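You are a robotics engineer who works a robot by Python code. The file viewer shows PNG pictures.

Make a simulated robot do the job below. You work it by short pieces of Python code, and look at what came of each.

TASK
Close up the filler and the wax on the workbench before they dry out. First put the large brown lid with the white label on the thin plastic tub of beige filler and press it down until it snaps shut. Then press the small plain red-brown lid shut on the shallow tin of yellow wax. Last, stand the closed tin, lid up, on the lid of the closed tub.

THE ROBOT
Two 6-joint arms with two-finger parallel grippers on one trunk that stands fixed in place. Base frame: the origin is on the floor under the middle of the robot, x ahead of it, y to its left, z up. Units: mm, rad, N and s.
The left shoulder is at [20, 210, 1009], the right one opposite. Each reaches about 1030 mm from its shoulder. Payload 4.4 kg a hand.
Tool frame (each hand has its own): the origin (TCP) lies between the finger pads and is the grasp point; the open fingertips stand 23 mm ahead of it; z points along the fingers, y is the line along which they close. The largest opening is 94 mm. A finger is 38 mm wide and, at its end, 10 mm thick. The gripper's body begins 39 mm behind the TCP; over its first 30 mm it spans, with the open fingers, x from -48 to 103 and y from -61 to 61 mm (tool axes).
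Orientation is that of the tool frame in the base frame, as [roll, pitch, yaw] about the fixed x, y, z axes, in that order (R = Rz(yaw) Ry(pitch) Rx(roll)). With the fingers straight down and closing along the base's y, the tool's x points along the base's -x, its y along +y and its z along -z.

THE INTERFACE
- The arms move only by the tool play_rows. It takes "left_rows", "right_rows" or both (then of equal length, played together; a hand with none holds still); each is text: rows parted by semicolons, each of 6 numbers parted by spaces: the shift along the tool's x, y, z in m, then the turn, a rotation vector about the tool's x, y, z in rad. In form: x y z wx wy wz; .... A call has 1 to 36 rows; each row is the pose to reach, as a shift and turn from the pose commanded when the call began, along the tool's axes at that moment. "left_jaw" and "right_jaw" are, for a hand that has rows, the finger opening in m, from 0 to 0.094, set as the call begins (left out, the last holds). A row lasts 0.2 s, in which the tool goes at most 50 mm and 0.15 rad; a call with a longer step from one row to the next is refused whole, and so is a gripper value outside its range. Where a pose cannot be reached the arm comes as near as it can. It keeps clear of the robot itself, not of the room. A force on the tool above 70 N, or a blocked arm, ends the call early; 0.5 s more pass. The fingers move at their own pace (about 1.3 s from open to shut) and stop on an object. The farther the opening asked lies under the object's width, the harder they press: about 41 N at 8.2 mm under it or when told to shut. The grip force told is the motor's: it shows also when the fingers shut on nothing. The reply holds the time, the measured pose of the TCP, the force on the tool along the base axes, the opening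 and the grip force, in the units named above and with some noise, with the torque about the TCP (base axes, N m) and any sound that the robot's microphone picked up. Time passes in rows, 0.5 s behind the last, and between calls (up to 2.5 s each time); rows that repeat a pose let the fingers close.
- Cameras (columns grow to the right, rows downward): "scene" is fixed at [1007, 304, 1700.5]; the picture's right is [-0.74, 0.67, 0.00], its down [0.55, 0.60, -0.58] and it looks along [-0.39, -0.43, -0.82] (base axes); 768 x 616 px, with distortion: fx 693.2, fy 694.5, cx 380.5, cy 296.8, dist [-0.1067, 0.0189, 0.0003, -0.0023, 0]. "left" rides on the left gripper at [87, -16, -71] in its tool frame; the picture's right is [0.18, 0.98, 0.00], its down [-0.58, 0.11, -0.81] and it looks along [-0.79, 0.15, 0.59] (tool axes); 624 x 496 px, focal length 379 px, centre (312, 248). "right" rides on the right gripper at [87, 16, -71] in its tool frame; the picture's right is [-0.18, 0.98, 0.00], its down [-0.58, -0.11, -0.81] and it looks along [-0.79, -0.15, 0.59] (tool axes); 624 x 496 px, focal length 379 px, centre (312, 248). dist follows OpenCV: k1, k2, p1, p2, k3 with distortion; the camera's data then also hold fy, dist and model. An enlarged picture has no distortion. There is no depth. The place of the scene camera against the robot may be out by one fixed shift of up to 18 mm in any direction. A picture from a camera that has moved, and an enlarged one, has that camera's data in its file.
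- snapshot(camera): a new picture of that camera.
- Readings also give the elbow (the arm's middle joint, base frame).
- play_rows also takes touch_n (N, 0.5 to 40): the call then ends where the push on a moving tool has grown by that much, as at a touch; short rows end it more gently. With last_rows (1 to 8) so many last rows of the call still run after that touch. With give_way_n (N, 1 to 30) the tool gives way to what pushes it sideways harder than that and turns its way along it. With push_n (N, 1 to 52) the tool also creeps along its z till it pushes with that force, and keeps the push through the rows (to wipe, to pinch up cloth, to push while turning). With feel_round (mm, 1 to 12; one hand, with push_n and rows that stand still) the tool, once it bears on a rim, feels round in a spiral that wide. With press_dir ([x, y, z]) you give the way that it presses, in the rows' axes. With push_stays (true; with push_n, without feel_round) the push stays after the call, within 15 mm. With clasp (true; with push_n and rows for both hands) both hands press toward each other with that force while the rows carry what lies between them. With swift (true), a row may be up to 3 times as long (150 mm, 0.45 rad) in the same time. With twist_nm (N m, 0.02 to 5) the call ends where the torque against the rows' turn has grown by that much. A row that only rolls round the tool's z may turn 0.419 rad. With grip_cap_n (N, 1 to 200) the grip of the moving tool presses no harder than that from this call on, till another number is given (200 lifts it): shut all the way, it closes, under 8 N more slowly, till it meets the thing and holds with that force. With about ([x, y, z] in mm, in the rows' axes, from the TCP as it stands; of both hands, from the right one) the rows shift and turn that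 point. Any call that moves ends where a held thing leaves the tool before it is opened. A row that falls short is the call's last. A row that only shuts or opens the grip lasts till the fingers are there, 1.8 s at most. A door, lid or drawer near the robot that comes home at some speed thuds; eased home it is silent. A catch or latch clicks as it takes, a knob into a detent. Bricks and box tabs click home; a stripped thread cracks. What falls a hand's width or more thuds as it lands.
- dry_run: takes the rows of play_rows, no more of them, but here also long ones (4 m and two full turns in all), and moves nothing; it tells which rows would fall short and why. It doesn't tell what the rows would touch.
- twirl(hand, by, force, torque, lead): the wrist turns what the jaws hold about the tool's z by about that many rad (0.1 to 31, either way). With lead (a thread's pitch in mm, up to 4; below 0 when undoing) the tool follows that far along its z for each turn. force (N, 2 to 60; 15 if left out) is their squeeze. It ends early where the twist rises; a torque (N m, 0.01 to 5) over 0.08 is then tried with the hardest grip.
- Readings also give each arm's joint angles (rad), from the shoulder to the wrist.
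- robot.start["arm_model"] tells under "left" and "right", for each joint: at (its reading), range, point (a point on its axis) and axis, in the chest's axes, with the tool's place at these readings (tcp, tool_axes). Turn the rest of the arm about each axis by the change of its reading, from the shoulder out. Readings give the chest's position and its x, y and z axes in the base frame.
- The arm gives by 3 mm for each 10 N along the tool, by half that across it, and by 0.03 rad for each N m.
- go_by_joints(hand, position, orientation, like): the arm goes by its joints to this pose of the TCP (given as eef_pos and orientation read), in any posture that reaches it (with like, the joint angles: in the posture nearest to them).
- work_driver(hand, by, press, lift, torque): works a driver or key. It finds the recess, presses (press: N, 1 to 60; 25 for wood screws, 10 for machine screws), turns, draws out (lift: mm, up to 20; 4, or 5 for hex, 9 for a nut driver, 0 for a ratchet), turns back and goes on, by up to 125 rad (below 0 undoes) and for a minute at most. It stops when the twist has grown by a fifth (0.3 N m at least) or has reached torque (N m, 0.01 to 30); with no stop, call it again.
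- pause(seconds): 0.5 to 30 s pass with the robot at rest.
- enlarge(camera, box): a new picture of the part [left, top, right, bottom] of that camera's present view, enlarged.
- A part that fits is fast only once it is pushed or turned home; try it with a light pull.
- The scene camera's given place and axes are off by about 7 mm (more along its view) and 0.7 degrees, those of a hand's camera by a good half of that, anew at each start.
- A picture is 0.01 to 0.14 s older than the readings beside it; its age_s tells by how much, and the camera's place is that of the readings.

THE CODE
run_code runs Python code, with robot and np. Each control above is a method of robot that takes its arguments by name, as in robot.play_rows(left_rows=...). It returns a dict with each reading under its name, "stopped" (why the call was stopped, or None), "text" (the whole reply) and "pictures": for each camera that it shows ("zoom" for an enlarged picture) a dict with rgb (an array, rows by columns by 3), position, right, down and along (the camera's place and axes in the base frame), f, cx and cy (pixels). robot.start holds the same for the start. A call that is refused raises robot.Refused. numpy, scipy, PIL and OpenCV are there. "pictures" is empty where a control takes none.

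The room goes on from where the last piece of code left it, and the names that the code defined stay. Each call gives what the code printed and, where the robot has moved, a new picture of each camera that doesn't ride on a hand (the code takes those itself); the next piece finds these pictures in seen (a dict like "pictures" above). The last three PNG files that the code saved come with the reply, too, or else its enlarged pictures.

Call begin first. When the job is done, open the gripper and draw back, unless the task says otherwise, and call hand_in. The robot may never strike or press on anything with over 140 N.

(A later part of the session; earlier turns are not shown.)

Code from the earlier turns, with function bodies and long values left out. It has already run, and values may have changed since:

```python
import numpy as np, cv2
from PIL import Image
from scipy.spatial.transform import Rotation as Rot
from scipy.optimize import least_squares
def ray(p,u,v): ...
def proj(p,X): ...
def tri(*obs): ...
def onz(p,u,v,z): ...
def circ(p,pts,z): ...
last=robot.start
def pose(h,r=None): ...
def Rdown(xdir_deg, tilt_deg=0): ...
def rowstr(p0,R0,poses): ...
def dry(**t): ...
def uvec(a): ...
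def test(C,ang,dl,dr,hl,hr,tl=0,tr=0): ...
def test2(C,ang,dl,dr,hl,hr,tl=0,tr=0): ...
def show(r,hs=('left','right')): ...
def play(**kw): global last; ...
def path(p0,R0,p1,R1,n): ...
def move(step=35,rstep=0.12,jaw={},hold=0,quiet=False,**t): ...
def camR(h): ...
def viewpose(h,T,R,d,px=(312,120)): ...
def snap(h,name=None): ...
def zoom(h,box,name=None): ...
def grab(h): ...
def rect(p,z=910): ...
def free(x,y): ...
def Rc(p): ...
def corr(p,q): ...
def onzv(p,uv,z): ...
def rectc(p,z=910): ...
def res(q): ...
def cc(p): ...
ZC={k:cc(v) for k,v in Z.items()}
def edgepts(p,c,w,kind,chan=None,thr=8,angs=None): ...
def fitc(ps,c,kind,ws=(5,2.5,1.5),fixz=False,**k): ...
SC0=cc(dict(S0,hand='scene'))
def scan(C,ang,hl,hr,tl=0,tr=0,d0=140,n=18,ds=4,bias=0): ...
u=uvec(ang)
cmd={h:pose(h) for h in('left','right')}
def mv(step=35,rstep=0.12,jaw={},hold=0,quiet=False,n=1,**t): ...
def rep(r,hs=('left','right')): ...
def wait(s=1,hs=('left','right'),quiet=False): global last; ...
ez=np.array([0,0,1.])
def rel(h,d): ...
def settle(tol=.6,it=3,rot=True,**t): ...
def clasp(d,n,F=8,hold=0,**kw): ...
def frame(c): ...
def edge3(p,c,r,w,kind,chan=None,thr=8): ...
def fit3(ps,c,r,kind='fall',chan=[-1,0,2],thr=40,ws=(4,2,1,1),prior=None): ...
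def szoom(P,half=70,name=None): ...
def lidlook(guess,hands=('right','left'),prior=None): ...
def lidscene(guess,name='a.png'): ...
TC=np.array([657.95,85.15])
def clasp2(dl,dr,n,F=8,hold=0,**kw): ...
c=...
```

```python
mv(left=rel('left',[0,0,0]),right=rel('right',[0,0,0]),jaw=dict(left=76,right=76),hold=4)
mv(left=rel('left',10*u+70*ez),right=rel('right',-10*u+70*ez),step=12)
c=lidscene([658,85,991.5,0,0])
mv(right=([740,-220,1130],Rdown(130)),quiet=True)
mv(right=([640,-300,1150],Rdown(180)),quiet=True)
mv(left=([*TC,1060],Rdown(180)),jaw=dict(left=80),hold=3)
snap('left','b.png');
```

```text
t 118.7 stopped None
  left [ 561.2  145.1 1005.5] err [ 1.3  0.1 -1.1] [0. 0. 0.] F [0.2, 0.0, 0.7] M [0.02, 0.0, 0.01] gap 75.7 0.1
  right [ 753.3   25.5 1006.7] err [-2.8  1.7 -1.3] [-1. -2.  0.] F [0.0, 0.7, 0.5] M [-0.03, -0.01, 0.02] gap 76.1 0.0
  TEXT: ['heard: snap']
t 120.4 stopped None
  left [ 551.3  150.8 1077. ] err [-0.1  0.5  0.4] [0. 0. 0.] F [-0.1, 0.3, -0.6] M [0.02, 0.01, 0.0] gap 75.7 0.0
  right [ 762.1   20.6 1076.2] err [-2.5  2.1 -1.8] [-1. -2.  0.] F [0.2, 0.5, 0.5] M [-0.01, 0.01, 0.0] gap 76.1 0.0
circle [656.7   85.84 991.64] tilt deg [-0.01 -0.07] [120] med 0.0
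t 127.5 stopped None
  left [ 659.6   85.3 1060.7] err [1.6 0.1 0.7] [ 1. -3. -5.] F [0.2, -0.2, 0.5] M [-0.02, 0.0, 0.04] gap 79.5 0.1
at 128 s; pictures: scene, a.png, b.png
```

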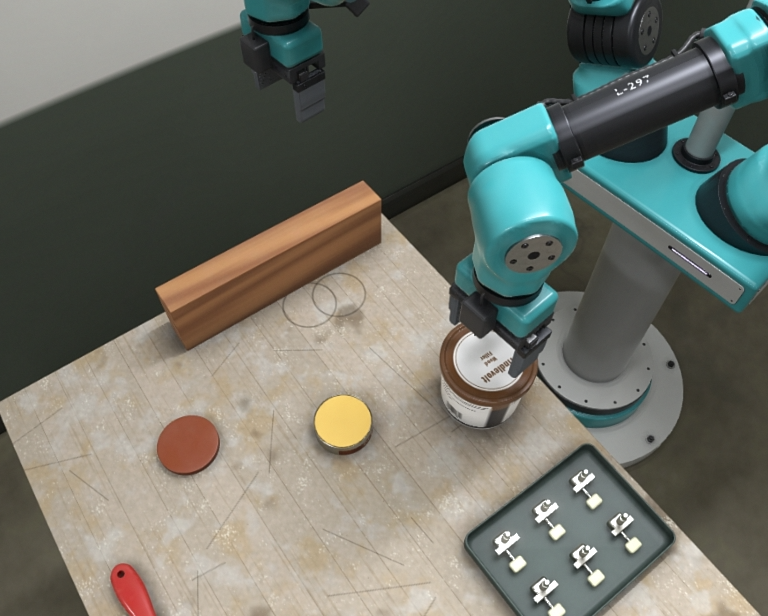

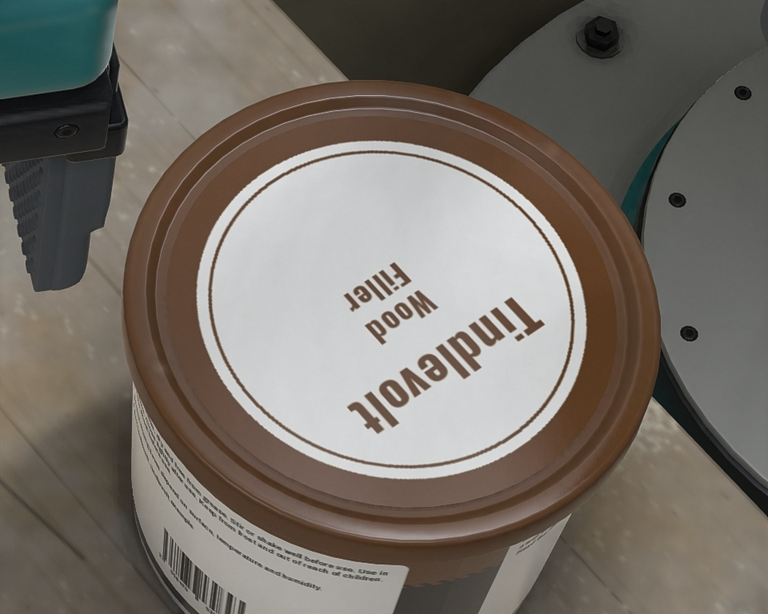

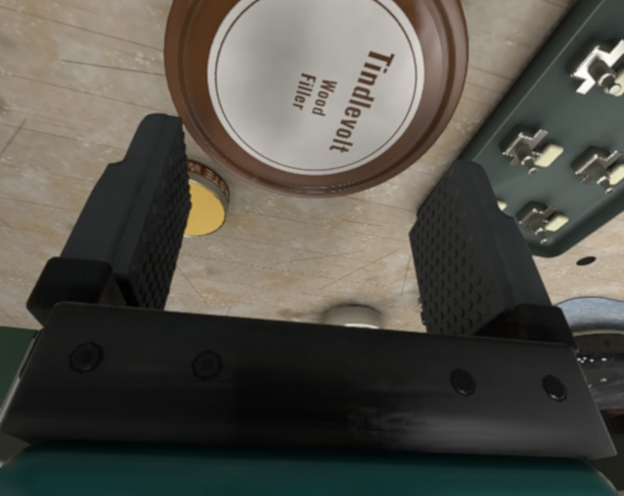

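```python
TC2=c[:2].copy()
mv(left=([*TC2,1019],Rdown(180)),step=8,quiet=True)
r=mv(left=rel('left',[0,0,-8]),step=.8,touch_n=3)
def push(h,F,n=6,**k):
    r=play(**{h+'_rows':'; '.join(['0 0 0 0 0 0']*n)},push_n=F,**k);cmd[h]=pose(h);rep(r,[h]);return r
for F in (10,20,30):
    push('left',F,8)
mv(left=rel('left',[0,0,25]),step=5)
mv(left=([*TC2,1040],Rdown(90)),quiet=True)
mv(left=([*TC2,1019],Rdown(90)),step=8,quiet=True)
r=mv(left=rel('left',[0,0,-8]),step=.8,touch_n=3)
push('left',30,12)
mv(left=rel('left',[0,0,60]),step=10)
mv(left=([600,260,1130],Rdown(150)),quiet=True)
c=lidscene([657,86,991.5,0,0])
p=cc(zoom('scene',[415,315,560,435],'b.png'))
```

```text
t 131.2 stopped stopped in row 8 (left hand): the force on the tool changed by as much as was asked; the commanded pose now lies on the row's line, as far along as the tool got
  left [ 658.2   84.5 1016.2] err [0. 0. 0.] [0. 0. 0.] F [-0.6, -1.1, -0.2] M [-0.01, 0.01, 0.02] gap 79.5 0.1
t 133.1 stopped None
  left [ 658.2   84.5 1016.1] err [0. 0. 0.] [0. 0. 0.] F [-1.2, -0.2, 12.8] M [0.04, 0.13, -0.02] gap 79.5 0.1
t 134.9 stopped None
  left [ 658.2   84.5 1015.9] err [0. 0. 0.] [0. 0. 0.] F [-2.7, 0.4, 19.9] M [0.04, 0.1, 0.01] gap 79.5 0.1
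t 136.7 stopped None
  left [ 658.2   84.4 1015.8] err [0. 0. 0.] [0. 0. 0.] F [-3.9, -0.6, 30.7] M [0.08, 0.18, 0.0] gap 79.5 0.0
t 138.1 stopped None
  left [ 656.4   85.9 1026.4] err [ -1.8   1.5 -14.4] [ 0.  2. -2.] F [0.0, -0.1, -0.9] M [-0.02, 0.0, -0.03] gap 79.5 0.0
t 143.1 stopped stopped in row 2 (left hand): the force on the tool changed by as much as was asked; the commanded pose now lies on the row's line, as far along as the tool got
  left [ 656.8   87.8 1014.9] err [0. 0. 0.] [0. 0. 0.] F [-0.6, -0.9, 2.4] M [0.02, -0.04, 0.01] gap 79.4 0.0
t 145.7 stopped None
  left [ 656.9   87.8 1014.5] err [0. 0. 0.] [0. 0. 0.] F [-3.4, 1.4, 29.4] M [0.09, 0.22, 0.02] gap 79.4 0.1
t 147.3 stopped None
  left [ 655.4   86.8 1061.3] err [ -1.5  -1.  -13.2] [-2.  2. -0.] F [-0.2, -0.7, -0.1] M [0.03, 0.02, 0.01] gap 79.5 0.1
circle [656.87  85.88 991.85] tilt deg [ 0.   -0.02] [120] med 0.0
at 150 s; pictures: scene, a.png, b.png
```

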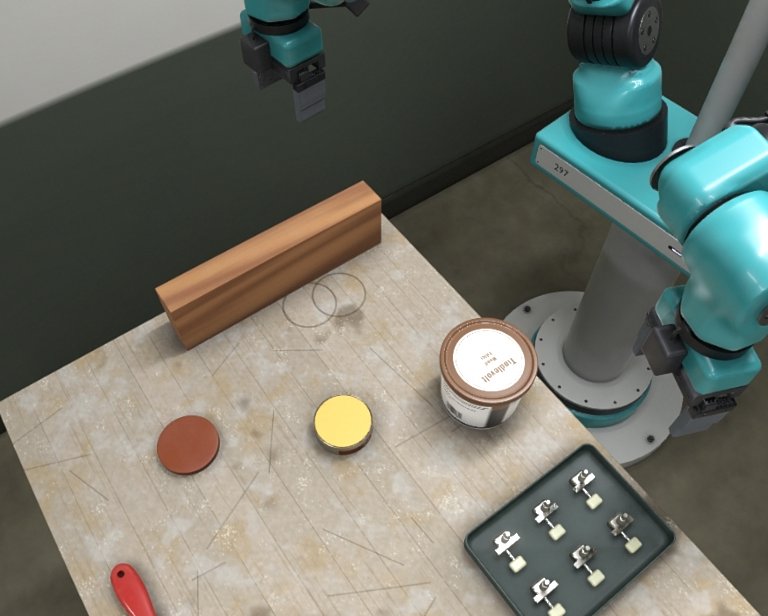

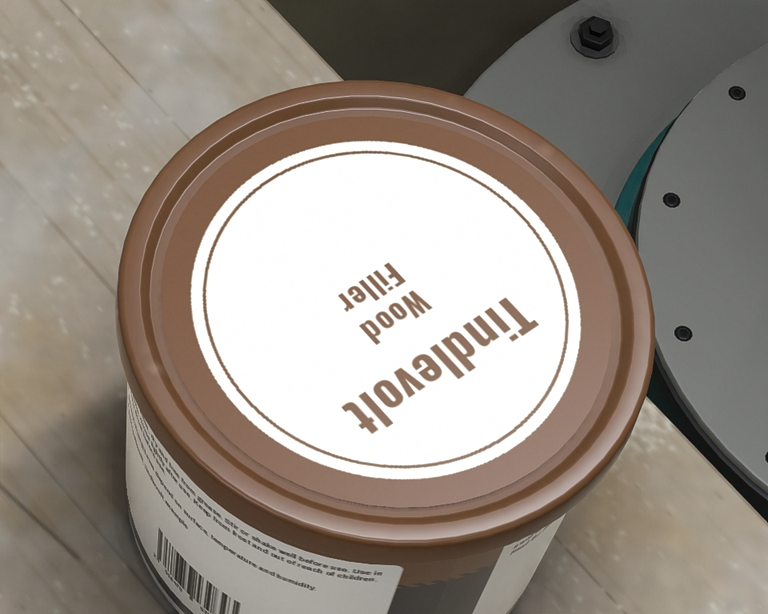

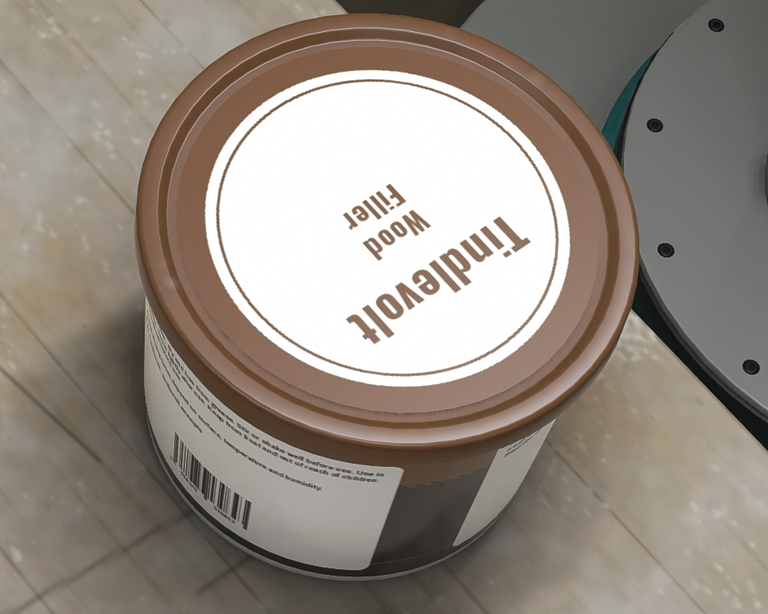

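```python
wait(.5,quiet=True)
for h in cmd: cmd[h]=pose(h)
mv(left=([520,330,1150],Rdown(180)),quiet=True)
def dryc(**t):
    kw={}
    for h,ps in t.items():
        p0,R0=cmd[h];kw[h+'_rows']=rowstr(p0,R0,ps)
    return robot.dry_run(**kw)['text']
RLID=np.array([976.1,-103.7])
def cornerpose(xy,hd,tilt,zc):
    # tool x points away from robot; body leans back; lowest fingertip corner at xy,zc
    R=Rdown(hd,-tilt);return np.array([*xy,zc])-R@np.array([-19,0,23.]),R
for tilt in(15,20,25,30,35,40):
    tp=cornerpose(RLID,6,tilt,901)
    print(tilt,tp[0].round(),dryc(right=[([700,-200,1100],Rdown(270)),([750,-130,1050],Rdown(350,-tilt)),(tp[0]+[-20,0,50],tp[1]),tp]))
print(dryc(right=[([817,4.6,1000],Rdown(180)),([817,4.6,945],Rdown(180)),([817,4.6,923],Rdown(180))]))
print(dryc(left=[([817,4.6,1000],Rdown(180)),([817,4.6,945],Rdown(180)),([817,4.6,923],Rdown(180))]))
```

```text
15 [ 988. -102.  928.] right hand would fall short: row 3, 4 (row 3: the arm is stretched; short by 136.0 mm and 3.491 rad; no clear posture reaches the last pose from here)
20 [ 986. -103.  929.] right hand would fall short: row 3, 4 (row 3: the arm is stretched; short by 135.0 mm and 3.508 rad; no clear posture reaches the last pose from here)
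25 [ 984. -103.  930.] right hand would fall short: row 3, 4 (row 3: the arm is stretched; short by 133.0 mm and 3.508 rad; no clear posture reaches the last pose from here)
30 [ 981. -103.  930.] right hand would fall short: row 3, 4 (row 3: the arm is stretched; short by 132.0 mm and 3.508 rad; no clear posture reaches the last pose from here)
35 [ 978. -103.  931.] right hand would fall short: row 3, 4 (row 3: the arm is stretched; short by 131.0 mm and 3.508 rad; no clear posture reaches the last pose from here)
40 [ 976. -104.  931.] right hand would fall short: row 3, 4 (row 3: the arm is stretched; short by 129.0 mm and 3.508 rad; another posture of the arm reaches the last pose)
every row is in reach
every row is in reach
at 151 s; pictures: scene
```

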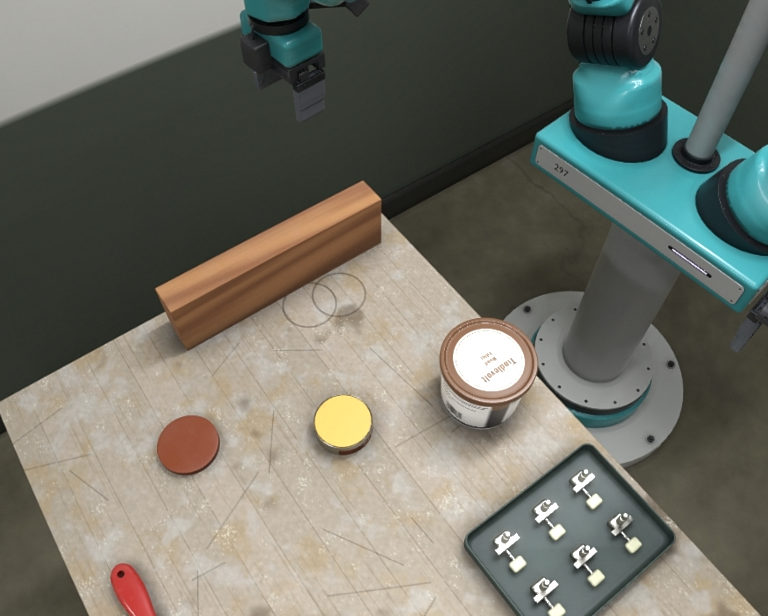

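```python
mv(right=([680,-200,1110],Rdown(270)),quiet=True)
mv(right=([750,-140,1080],Rdown(350,-20)),quiet=False)
for hd in (0,6):
  for tilt in(36,40,44,48):
    tp=cornerpose(RLID,hd,tilt,901)
    print(hd,tilt,tp[0].round(),dryc(right=[(tp[0]+[-60,0,80],tp[1]),(tp[0]+[0,0,25],tp[1]),tp]))
print(last['right_joint angles'])
```

```text
t 157.3 stopped None
  right [ 748.7 -137.6 1079.5] err [-1.3  2.4 -0.5] [-2. -3.  1.] F [1.3, 0.4, 0.4] M [0.01, -0.01, 0.0] gap 76.1 0.0
0 36 [ 978. -104.  931.] right hand would fall short: row 2, 3 (row 2: the arm is stretched; short by 18.0 mm and 0.0 rad; no clear posture reaches the last pose from here)
0 40 [ 976. -104.  931.] every row is in reach
0 44 [ 974. -104.  931.] every row is in reach
0 48 [ 972. -104.  931.] every row is in reach
6 36 [ 978. -104.  931.] right hand would fall short: row 2, 3 (row 2: the arm is stretched; short by 18.0 mm and 0.0 rad; no clear posture reaches the last pose from here)
6 40 [ 976. -104.  931.] every row is in reach
6 44 [ 974. -104.  931.] every row is in reach
6 48 [ 972. -104.  931.] every row is in reach
[-0.312, 0.696, 0.0, 1.47, -0.663, 0.859, -2.304]
at 157 s; pictures: scene
```

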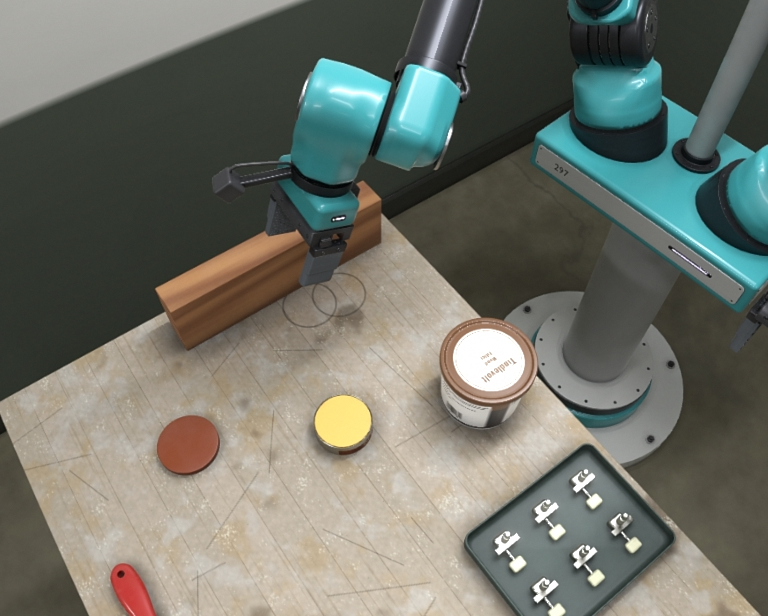

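```python
tp=cornerpose(RLID,4,44,901)
mv(right=(tp[0]+[-70,0,90],tp[1]),jaw=dict(right=94),step=20,quiet=True)
mv(right=(tp[0]+[-3,0,30],tp[1]),step=10,hold=3)
print(last['right_joint angles'],last['right_elbow'])
pr=cc(snap('right','b.png'));ps=szoom([976,-103.7,920],90,'a.png')
red=fitc([pr,ZC['red']],[976.1,-103.7,908,37.6],'fall',chan=[1,-1,0],thr=8,ws=(3,2,1.5))
```

```text
t 162.0 stopped None
  right [ 969.  -101.4  960.3] err [-1.8  2.5 -0.4] [-3. -0. -5.] F [0.0, 0.5, -0.5] M [0.0, 0.0, 0.0] gap 93.9 0.0
[-0.208, 1.267, 0.0, 0.696, -0.714, 0.55, -2.648] [469.8, -157.8, 1135.3]
fall [ 975.31 -103.53  907.99   38.32] [(90, -0.2, -0.0), (90, 0.9, 0.1)]
at 162 s; pictures: scene, b.png, a.png
```

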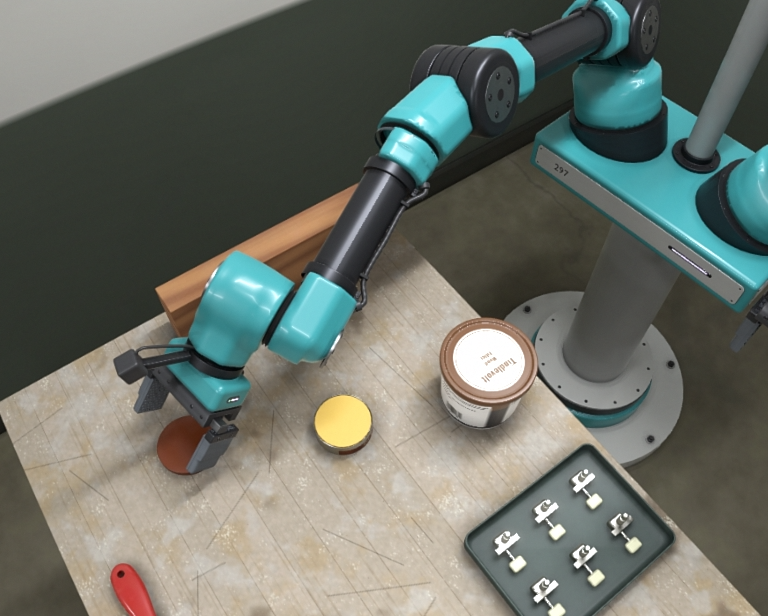

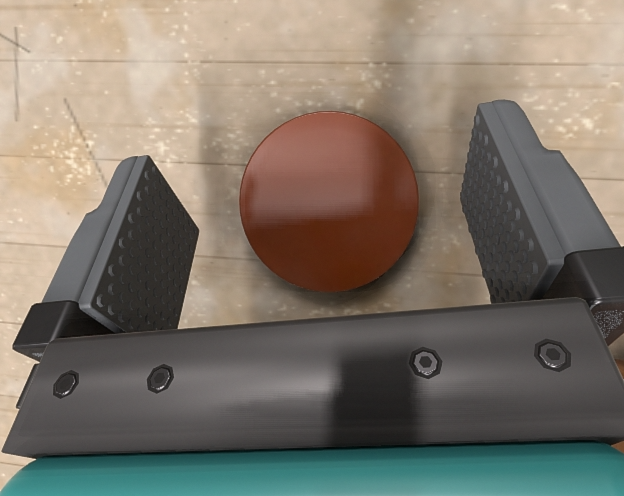

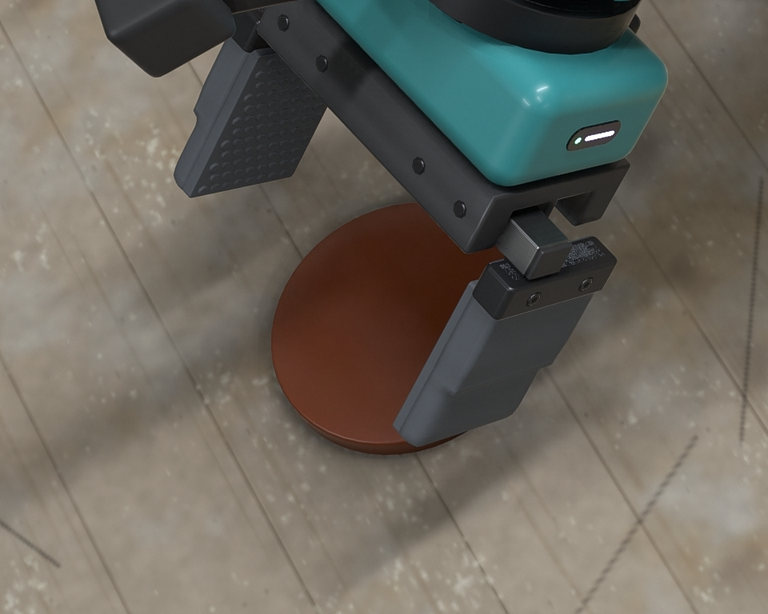

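```python
cmd['right']=(cmd['right'][0]+[-1.5,2.4,-.4],cmd['right'][1])
tp=cornerpose([975.3,-103.6],4,44,901)
mv(right=(tp[0]+[0,0,6],tp[1]),step=5,touch_n=4)
r=mv(right=rel('right',[0,0,-11]),step=.8,touch_n=2.5)
mv(right=rel('right',[0,0,1.0]),hold=2)
mv(right=rel('right',[0,0,0]),jaw=dict(right=0),grip_cap_n=15,hold=7)
snap('right','b.png');szoom([976,-103.7,920],90,'a.png');
```

```text
t 163.4 stopped None
  right [ 974.8 -108.   935. ] err [ 1.8 -4.2 -1.7] [-3. -0. -5.] F [0.0, -1.7, 0.3] M [0.01, 0.04, 0.03] gap 93.9 0.2
t 166.4 stopped stopped in row 13 (right hand): the force on the tool changed by as much as was asked; the commanded pose now lies on the row's line, as far along as the tool got
  right [ 972.1 -104.9  929.9] err [0. 0. 0.] [0. 0. 0.] F [-0.3, -0.6, -0.6] M [0.04, 0.02, 0.01] gap 93.9 0.1
t 167.1 stopped None
  right [ 973.7 -105.4  930.7] err [ 1.6 -0.5 -0.2] [-1. -0.  1.] F [-0.1, -0.6, 0.1] M [0.0, 0.01, -0.01] gap 93.9 0.0
t 170.1 stopped None
  right [ 973.7 -105.4  930.7] err [ 1.6 -0.5 -0.2] [-1. -0.  1.] F [0.5, 0.7, -0.6] M [-0.01, -0.05, 0.02] gap 77.3 12.6
at 170 s; pictures: scene, b.png, a.png
```

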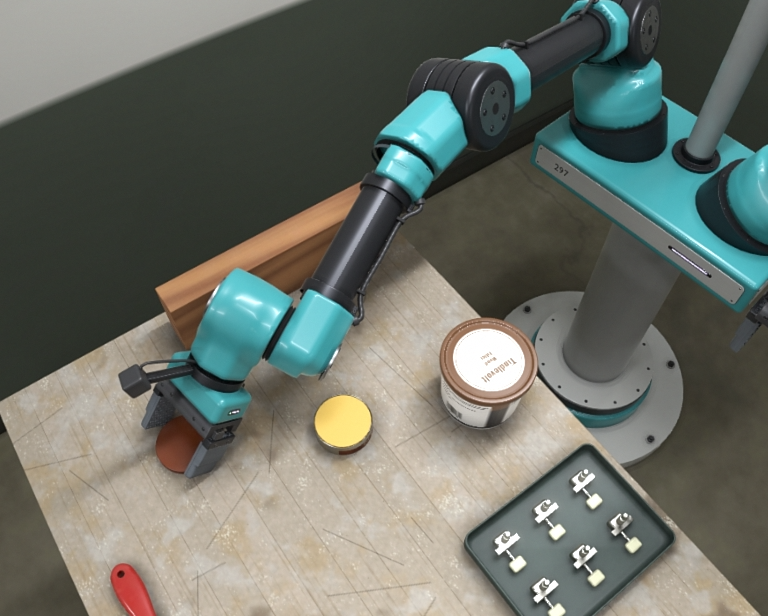

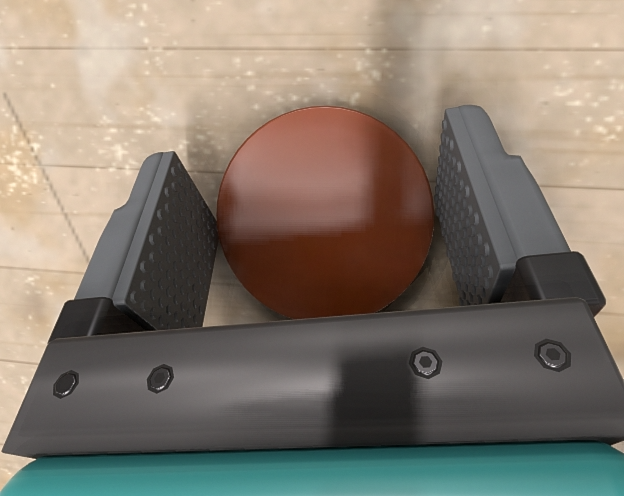

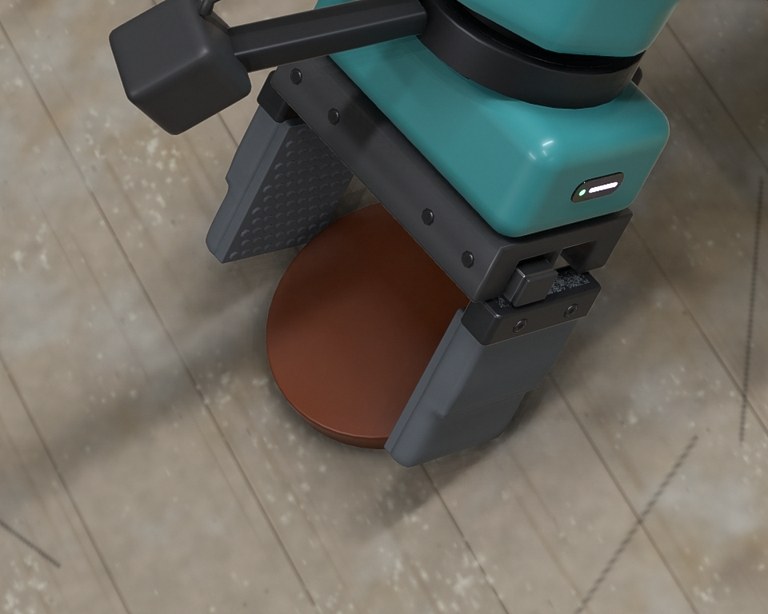

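```python
def redlook(guess,r=38.3,scene=True):
    pr=cc(snap('right','b.png'))
    c=fit3([pr],guess,r,chan=[1,-1,0],thr=6,ws=(4,2,1.5,1),prior=guess[2]);return c
pr=cc(snap('right'))
c=fitc([pr],[976,-105,908,38.3],'fall',chan=[1,-1,0],thr=6,ws=(3,2,1.5),fixz=True)
p0,R0=cmd['right'];lid_in_tool=R0.T@(c[:3]-p0);redR=c[3];print(lid_in_tool)
pm,Rm=pr['tcp'];lid_in_cam=Rc(pr).T@(c[:3]-pr['position']);print(lid_in_cam)
mv(right=rel('right',[-8,0,10]),step=3,hold=2)
pr=cc(snap('right'));g=pr['position']+Rc(pr)@lid_in_cam
print(g);fitc([pr],[*g,redR],'fall',chan=[1,-1,0],thr=6,ws=(3,2,1.5),fixz=True)
RT=Rdown(16,-44)
def tcp_for(lid,R): return np.array(lid,float)-R@lid_in_tool,R
print(dryc(right=[tcp_for([900,-80,950],RT),tcp_for([817,4.6,950],RT),tcp_for([817,4.6,923],RT)]))
mv(right=tcp_for([900,-70,950],Rdown(10,-44)),step=8,hold=2)
pr=cc(snap('right','b.png'));g=pr['position']+Rc(pr)@lid_in_cam
print(g);fitc([pr],[*g,redR],'fall',chan=[1,-1,0],thr=6,ws=(3,2,1.5),fixz=True)
szoom(g,70,'a.png');
```

```text
fall [ 976.01 -104.91  908.     38.44] [(83, -0.0, -0.0)]
[-13.08133898   0.22749201  19.19775368]
[  3.34209847  -9.69909457 133.83414231]
t 171.7 stopped None
  right [ 965.7 -104.8  939.9] err [ 1.6  0.1 -1. ] [-1. -0.  1.] F [0.5, 0.0, -0.4] M [-0.03, 0.01, -0.01] gap 77.3 13.0
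[ 967.34846849 -106.03213191  916.83594403]
fall [ 967.37 -106.04  916.84   38.42] [(84, -0.0, -0.0)]
every row is in reach
t 174.4 stopped None
  right [897.8 -72.7 972.4] err [ 1.7 -2.2 -0.5] [-2. -0.  5.] F [0.0, -0.3, -0.2] M [0.03, -0.01, 0.0] gap 77.3 12.5
[898.18311205 -72.07631874 950.0001613 ]
fall [898.35 -72.1  950.    38.31] [(84, -0.0, 0.0)]
at 174 s; pictures: scene, b.png, a.png
```

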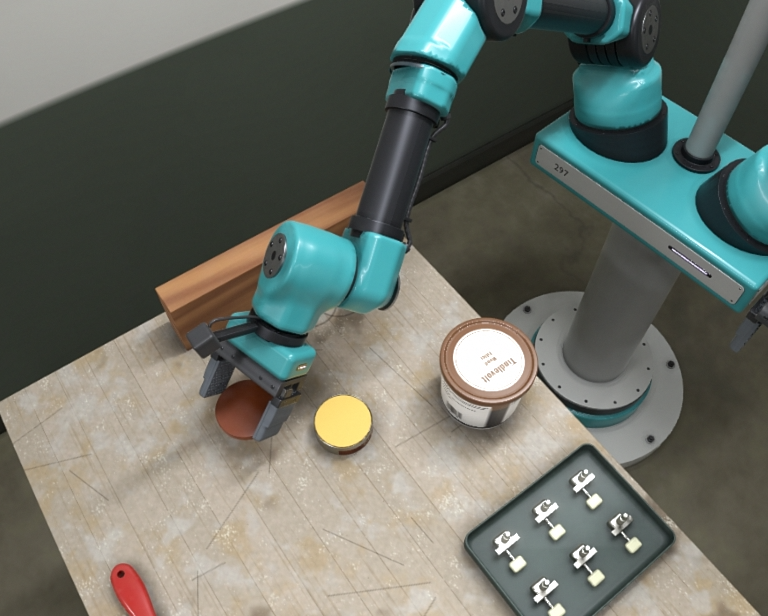

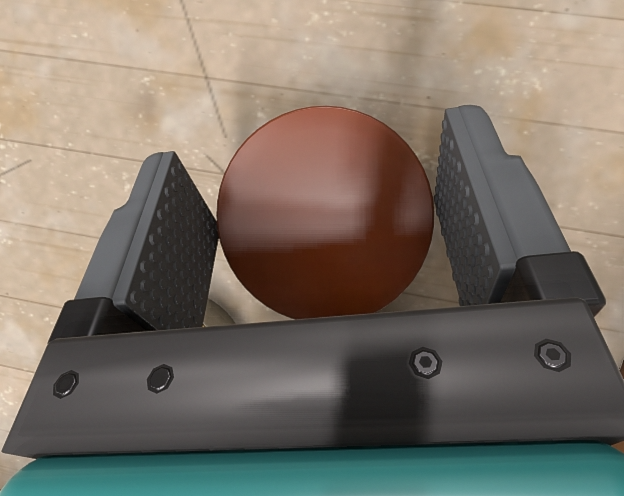

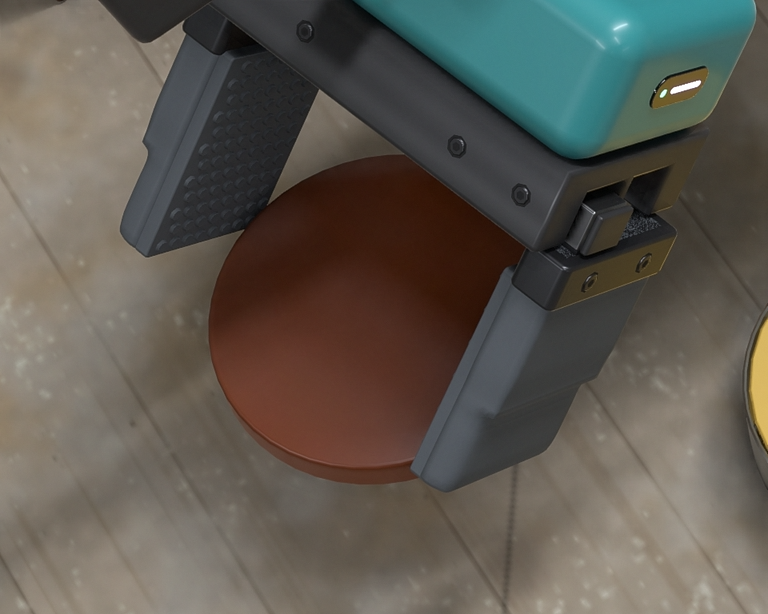

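```python
AM=robot.start['arm_model'];CH=np.array([0,0,1009.])
def fk(h,qq):
    m=AM[h];R=np.eye(3);t=np.zeros(3);P=[];A=[]
    for i in range(7):
        a=np.array(m['axis'][i],float);p=np.array(m['point'][i],float)
        P.append(R@p+t+CH);A.append(R@a)
        if np.linalg.norm(a)<.5: continue
        Ri=Rot.from_rotvec(a/np.linalg.norm(a)*(qq[i]-m['at'][i])).as_matrix()
        t=R@(p-Ri@p)+t;R=R@Ri
    return R@np.array(m['tcp'])+t+CH,R@np.array(m['tool_axes']).T,P,A
def ik(h,p,R,q0):
    def f(qq):
        a,b,_,_=fk(h,qq);return np.r_[a-p,200*Rot.from_matrix(b@R.T).as_rotvec(),qq[2]]
    return least_squares(f,q0).x
qq=np.array(last['right_joint angles']);print(qq,fk('right',qq)[0].round(),fk('right',qq)[3][5].round(2))
for hd in(10,0,-10,-20,25):
  q1=qq.copy()
  for lid in([860,-40,950],[817,4.6,950],[817,4.6,924]):
    q1=ik('right',*tcp_for(lid,Rdown(hd,-44)),q1);_,_,P,A=fk('right',q1)
  print('tin',hd,q1.round(2),'wrist',P[5].round(),'housing end',(P[5]+125*A[5]).round(),'elbow',P[3].round())
for hd in(10,0,-10,20):
  q1=qq.copy()
  for lid in([860,-90,930],[835,-105,908]):
    q1=ik('right',*tcp_for(lid,Rdown(hd,-44)),q1);_,_,P,A=fk('right',q1)
  print('table',hd,q1.round(2),'wrist',P[5].round(),'housing end',(P[5]+125*A[5]).round(),'elbow',P[3].round())
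for x in(835,850,860,870):
    q1=ik('right',np.array([x,-105,924.]),Rdown(187),[-.2,1.2,0,.8,-.3,1.3,.2]);print(x,q1.round(2),fk('right',q1)[0].round())
```

```text
[-0.22   1.018  0.     1.272 -1.176  0.307 -2.189] [897. -71. 974.] [-0.68  0.47 -0.57]
tin 10 [-0.26  0.95  0.    1.59 -1.92  0.33 -1.37] wrist [ 692.  -17. 1074.] housing end [609. -57. 989.] elbow [ 410. -195. 1270.]
tin 0 [-0.3   0.96  0.    1.58 -1.82  0.47 -1.32] wrist [ 690.    5. 1074.] housing end [603. -27. 990.] elbow [ 410. -177. 1269.]
tin -10 [-0.34  0.99  0.    1.55 -1.7   0.61 -1.27] wrist [ 692.   27. 1074.] housing end [601.   5. 991.] elbow [ 410. -158. 1264.]
tin -20 [-0.37  1.02  0.    1.49 -1.58  0.74 -1.23] wrist [ 698.   48. 1074.] housing end [604.  37. 993.] elbow [ 412. -138. 1257.]
tin 25 [-0.21  0.94 -0.    1.58 -2.02  0.11 -1.51] wrist [ 702.  -49. 1074.] housing end [624. -93. 988.] elbow [ 412. -217. 1267.]
table 10 [-0.08  0.91 -0.    1.6  -2.11  0.22 -1.33] wrist [ 710. -127. 1058.] housing end [ 629. -172.  974.] elbow [ 412. -266. 1260.]
table 0 [-0.13  0.92 -0.    1.61 -1.98  0.37 -1.29] wrist [ 708. -105. 1058.] housing end [ 622. -140.  975.] elbow [ 413. -249. 1262.]
table -10 [-0.17  0.94 -0.    1.59 -1.86  0.51 -1.25] wrist [ 710.  -83. 1058.] housing end [ 619. -107.  976.] elbow [ 416. -231. 1260.]
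table 20 [-0.04  0.91  0.    1.57 -2.25  0.07 -1.35] wrist [ 716. -148. 1058.] housing end [ 643. -204.  974.] elbow [ 413. -281. 1256.]
835 [-0.24  1.22 -0.    0.72 -0.35  1.31  0.23] [ 835. -105.  924.]
850 [-0.23  1.31  0.    0.51 -0.34  1.41  0.18] [ 850. -105.  924.]
860 [-0.23  1.42 -0.    0.26 -0.34  1.53  0.13] [ 858. -105.  924.]
870 [-0.23  1.42 -0.    0.26 -0.35  1.51  0.13] [ 863. -106.  923.]
at 174 s; pictures: none, as the robot has not moved
```

```python
way=[tcp_for([900,-105,945],Rdown(0,-44)),tcp_for([838,-112,916],Rdown(-8,-44))]
q1=qq.copy();prev=cmd['right']
for w in way:
    for p_,R_ in path(*prev,*w,4):
        q1=ik('right',p_,R_,q1);_,_,P,A=fk('right',q1);print(q1.round(2),P[5].round(),(P[5]+125*A[5]).round())
    prev=w
for w in way: r=mv(right=w,step=6,rstep=.03,touch_n=6)
assert not r['stopped']
r=mv(right=rel('right',[0,0,-12]),step=.8,touch_n=2)
mv(right=rel('right',[0,0,.3]),jaw=dict(right=92),hold=5)
pr=cc(snap('right','b.png'))
red=fitc([pr],[838,-112,908,38.4],'fall',chan=[1,-1,0],thr=6,ws=(5,3,2,1.5),fixz=True)
```

```text
[-0.21  1.01  0.    1.29 -1.26  0.32 -2.08] [ 774.  -95. 1099.] [ 688.  -45. 1023.]
[-0.2   1.01  0.    1.3  -1.32  0.34 -2.  ] [ 774.  -98. 1098.] [ 688.  -54. 1019.]
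[-0.19  1.01  0.    1.31 -1.37  0.36 -1.92] [ 773. -102. 1097.] [ 687.  -62. 1015.]
[-0.18  1.01 -0.    1.31 -1.4   0.38 -1.86] [ 773. -105. 1095.] [ 687.  -69. 1012.]
[-0.17  0.98 -0.    1.39 -1.56  0.4  -1.68] [ 758. -102. 1088.] [ 669.  -85. 1002.]
[-0.16  0.96  0.    1.46 -1.68  0.42 -1.53] [ 743.  -99. 1081.] [653. -99. 994.]
[-0.16  0.94 -0.    1.53 -1.78  0.44 -1.4 ] [ 727.  -97. 1074.] [ 637. -109.  988.]
[-0.15  0.92 -0.    1.59 -1.85  0.48 -1.29] [ 712.  -94. 1066.] [ 622. -116.  983.]
t 176.7 stopped stopped in row 6 (right hand): the held thing left the tool; the commanded pose is now the measured one
  right [ 898.6 -106.7  968.8] err [0. 0. 0.] [0. 0. 0.] F [0.1, 0.0, 0.3] M [0.01, 0.03, 0.03] gap 65.3 0.0
t 180.1 stopped None
  right [ 831.6 -111.9  940.6] err [-2.5 -0.7  1.7] [3. 2. 4.] F [-0.2, 0.3, -0.3] M [-0.02, 0.01, 0.01] gap 13.9 0.1
t 183.5 stopped stopped in row 14 (right hand): the force on the tool changed by as much as was asked; the commanded pose now lies on the row's line, as far along as the tool got
  right [ 832.3 -110.7  930.3] err [0. 0. 0.] [0. 0. 0.] F [0.0, 0.2, 0.5] M [0.0, 0.01, 0.0] gap 0.4 0.2
t 186.1 stopped None
  right [ 833.9 -110.8  930.6] err [ 1.6 -0.1  0. ] [0. 0. 0.] F [0.5, -0.3, -0.4] M [-0.01, 0.0, -0.03] gap 91.6 0.0
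fall [ 838.  -112.   908.    38.4] []
at 186 s; pictures: scene, b.png
```

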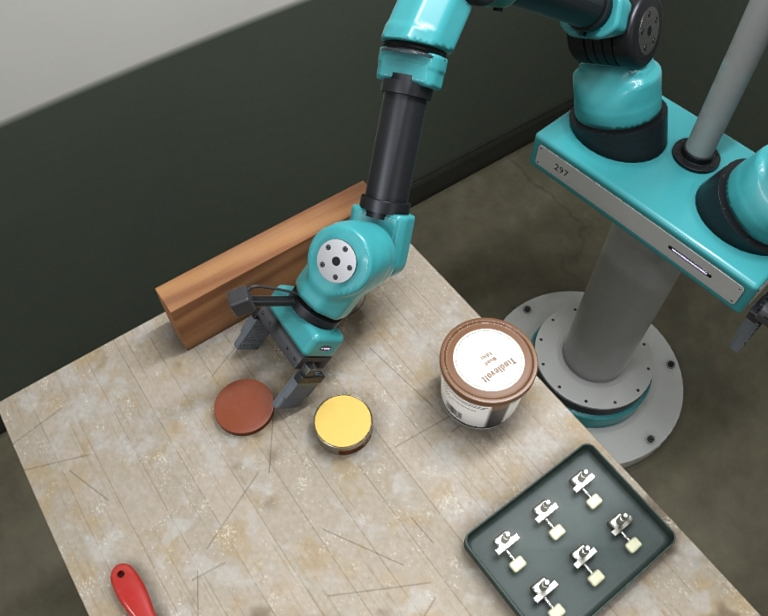

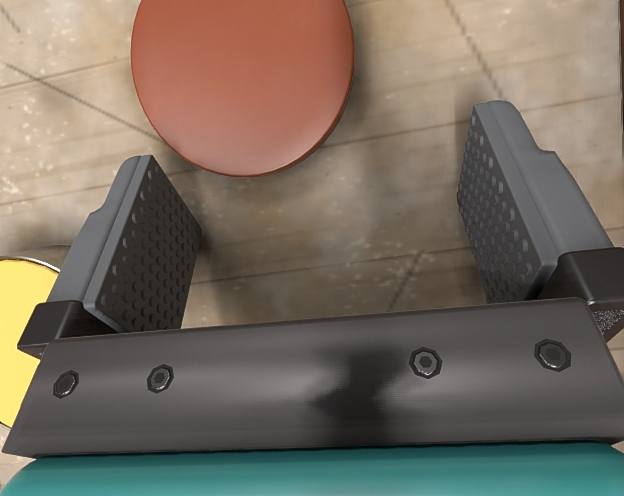

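```python
ps=szoom([897,-100,905],45,'a.png')
g=onz(SC0,244,406,908);print(g)
red=fitc([pr,ps],[*g,38.4],'fall',chan=[1,-1,0],thr=6,ws=(5,3,2,1.5))
red=fitc([pr],[*red[:2],908,38.4],'fall',chan=[1,-1,0],thr=6,ws=(3,2,1.5),fixz=True)
mv(right=rel('right',[0,0,40]),step=8)
for tilt in(12,15,18,21):
    tp=cornerpose(red[:2],4,tilt,901)
    q1=ik('right',*tp,[-.2,1.2,0,.8,-.4,1.0,-2.8])
    print(tilt,q1.round(2),dryc(right=[(tp[0]+[-30,0,40],tp[1]),(tp[0]+[0,0,20],tp[1]),tp]))
```

```text
[894.1248389  -99.05334949 908.        ]
fall [893.66 -99.23 908.54  38.14] [(58, -0.7, -0.2), (88, 0.2, -0.0)]
fall [893.58 -99.31 908.    38.61] [(58, -0.0, 0.0)]
t 187.5 stopped None
  right [ 833.3 -111.6  968.8] err [ 1.  -0.9 -1.8] [0. 0. 0.] F [-0.2, 0.1, 0.2] M [0.0, 0.03, -0.02] gap 91.6 0.2
12 [-0.23  1.43  0.    0.27 -0.39  1.29 -2.94] right hand would fall short: row 2, 3 (row 2: the arm is stretched; short by 21.0 mm and 0.0 rad; no clear posture reaches the last pose from here; it does with the tool turned by [0.035, -0.524, 0.0] rad about the base axes)
15 [-0.23  1.43  0.    0.27 -0.39  1.26 -2.94] right hand would fall short: row 2 (row 2: the arm is stretched; short by 6.0 mm and 0.0 rad; no clear posture reaches the last pose from here; it does with the tool turned by [0.384, -0.349, 0.105] rad about the base axes)
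18 [-0.23  1.31 -0.    0.54 -0.43  1.08 -2.87] every row is in reach
21 [-0.23  1.24 -0.    0.7  -0.47  0.95 -2.81] every row is in reach
at 188 s; pictures: scene, a.png
```

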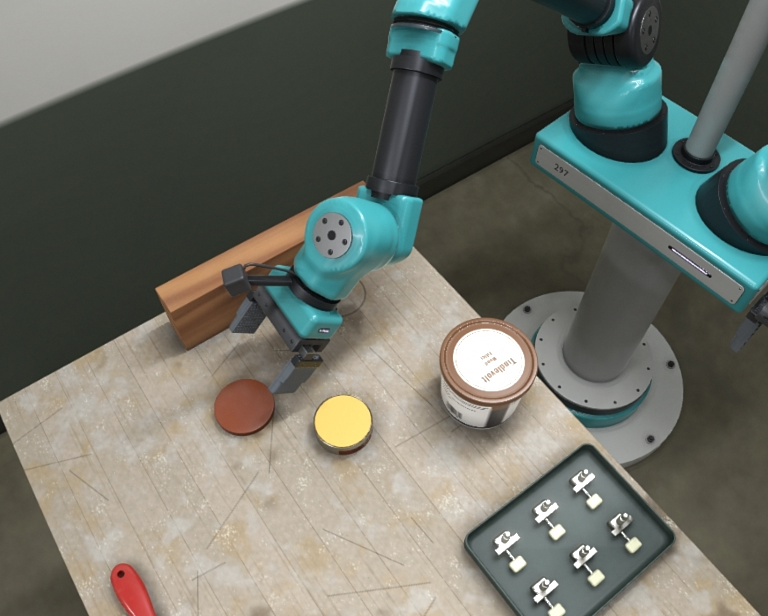

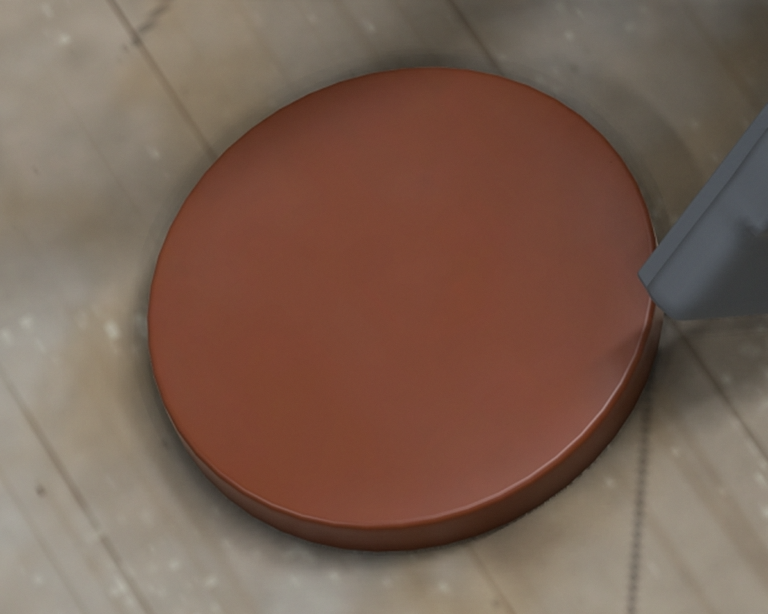

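```python
def ok(r):
    assert not r['stopped'], r['stopped']
tp=cornerpose([893.6-4,-99.3],0,20,901)
ok(mv(right=(tp[0]+[-15,0,40],tp[1]),step=10,rstep=.05,jaw=dict(right=94),quiet=True))
ok(mv(right=(tp[0]+[0,0,14],tp[1]),step=5,hold=2))
snap('right','b.png')
ok(mv(right=(tp[0]+[0,0,4],tp[1]),step=3,touch_n=3,quiet=True))
r=mv(right=rel('right',[0,0,-9]),step=.8,touch_n=2.5)
print('expected z',tp[0][2]-1)
ok(mv(right=rel('right',[0,0,1.0]),hold=2,quiet=True))
ok(mv(right=rel('right',[0,0,0]),jaw=dict(right=0),grip_cap_n=12,hold=7))
snap('right','a.png')
ok(mv(right=rel('right',[-62,-10,0.3]),step=4,hold=1))
ok(mv(right=rel('right',[0,0,0]),jaw=dict(right=94),hold=4))
ok(mv(right=rel('right',[-5,0,50]),step=8,hold=2))
pr=cc(snap('right','c.png'))
```

```text
t 191.6 stopped None
  right [ 900.4 -100.1  941. ] err [ 0.8 -0.8 -2.1] [-6.  3. -4.] F [0.9, 0.3, 0.2] M [0.01, 0.01, 0.01] gap 91.6 0.0
t 195.0 stopped stopped in row 9 (right hand): the force on the tool changed by as much as was asked; the commanded pose now lies on the row's line, as far along as the tool got
  right [900.9 -99.9 928.2] err [0. 0. 0.] [0. 0. 0.] F [0.4, 0.3, 0.2] M [0.03, -0.01, 0.04] gap 91.6 0.2
expected z 928.1113130012636
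t 198.7 stopped None
  right [900.2 -99.6 929.5] err [-0.7  0.3  0.3] [-2.  0. -1.] F [0.0, 0.4, -0.6] M [0.0, 0.0, -0.01] gap 75.5 11.0
t 202.2 stopped None
  right [ 837.4 -110.4  929.8] err [-1.5 -0.5  0.3] [-2. -3. -1.] F [0.0, 0.3, -0.8] M [0.02, -0.02, -0.02] gap 75.5 11.7
t 203.8 stopped None
  right [ 837.4 -110.3  929.6] err [-1.5 -0.4  0.1] [-2. -3. -1.] F [-0.6, 0.7, 0.5] M [-0.01, 0.0, -0.01] gap 93.9 0.1
t 205.7 stopped None
  right [ 833.  -109.5  979. ] err [-0.9  0.4 -0.5] [-2. -3. -1.] F [0.5, -0.7, 0.8] M [0.02, -0.01, 0.03] gap 93.9 0.1
at 206 s; pictures: scene, b.png, a.png, c.png
```

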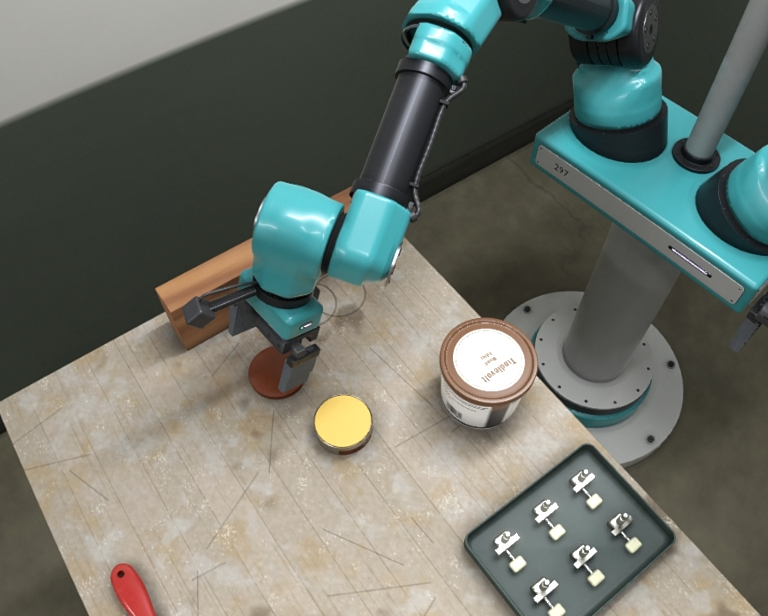

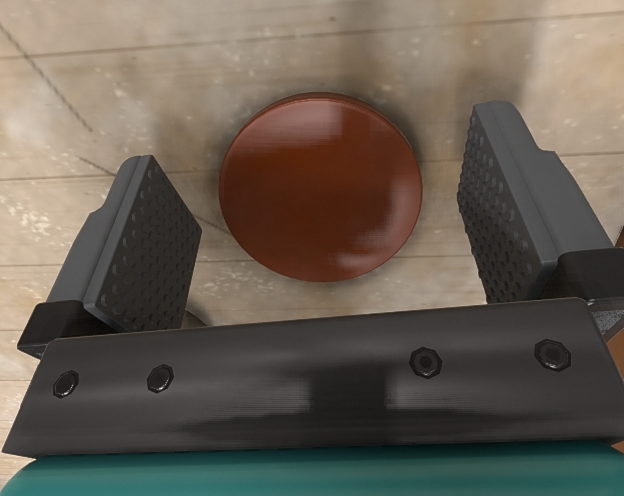

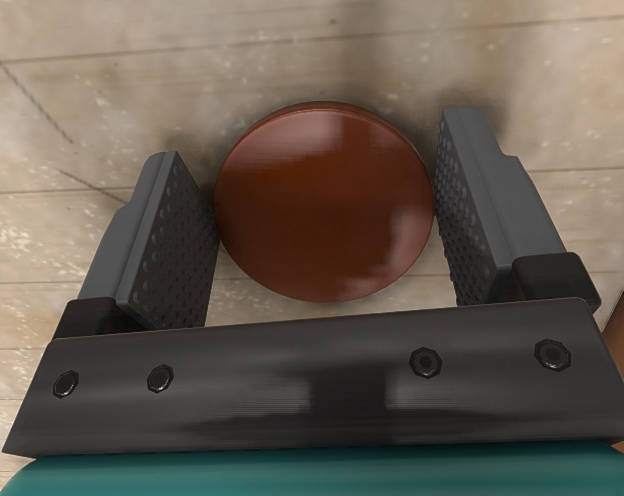

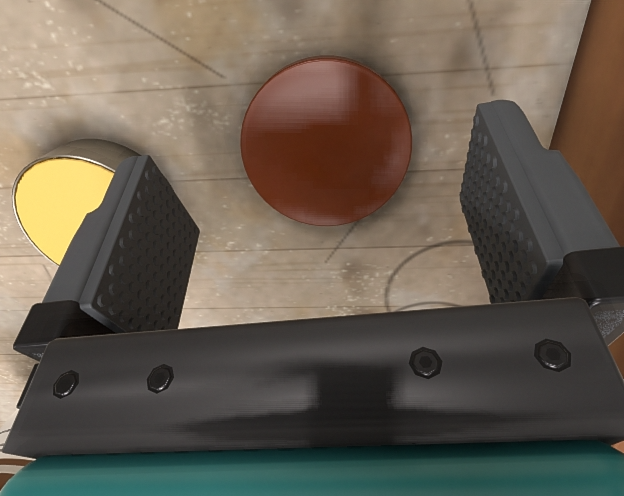

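```python
red=fitc([pr],[831,-110,906,38.4],'fall',chan=[1,-1,0],thr=6,ws=(5,3,2,1.5),fixz=True)
RV=Rdown(350)
print(dryc(right=[([*red[:2],960],RV),([*red[:2],922],RV),([817,4.6,975],RV),([817,4.6,938],RV)]))
ok(mv(right=([*red[:2],950],RV),step=6,rstep=.05,hold=2))
pr=cc(snap('right','a.png'))
red=fitc([pr],[*red[:2],904.5,38.8],'fall',chan=[1,-1,0],thr=6,ws=(5,3,2,1.5),fixz=True)
off=pose('right')[0]-cmd['right'][0];print(off)
ok(mv(right=([red[0]-off[0],red[1]-off[1],928],RV),step=4,touch_n=3,quiet=True))
r=mv(right=rel('right',[0,0,-9]),step=.8,touch_n=2.5)
ok(mv(right=rel('right',[0,0,.8]),hold=2,quiet=True))
ok(mv(right=rel('right',[0,0,0]),jaw=dict(right=0),grip_cap_n=20,hold=7))
ZG=cmd['right'][0][2]
pr=cc(snap('right','b.png'));prz=cc(zoom('right',[170,60,480,310],'c.png'))
```

```text
fall [ 830.62 -110.52  906.     38.8 ] [(90, -0.0, 0.0)]
every row is in reach
t 207.9 stopped None
  right [ 829.8 -110.2  948.8] err [-0.8  0.3 -1.2] [ 2. -1.  4.] F [1.0, 0.1, 0.0] M [0.02, -0.01, 0.01] gap 93.9 0.1
fall [ 828.81 -110.01  904.5    39.4 ] [(90, -0.0, -0.0)]
[-0.8157502   0.31857038 -1.2       ]
t 211.9 stopped stopped in row 9 (right hand): the force on the tool changed by as much as was asked; the commanded pose now lies on the row's line, as far along as the tool got
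  right [ 828.1 -110.5  923.8] err [0. 0. 0.] [0. 0. 0.] F [0.2, -0.6, -0.3] M [0.01, 0.03, -0.01] gap 93.9 0.1
t 215.1 stopped None
  right [ 828.7 -111.1  924.2] err [ 0.6 -0.6 -0.4] [0. 0. 0.] F [-0.2, -0.1, -0.2] M [0.02, -0.03, 0.03] gap 77.0 20.1
at 215 s; pictures: scene, a.png, b.png, c.png
```

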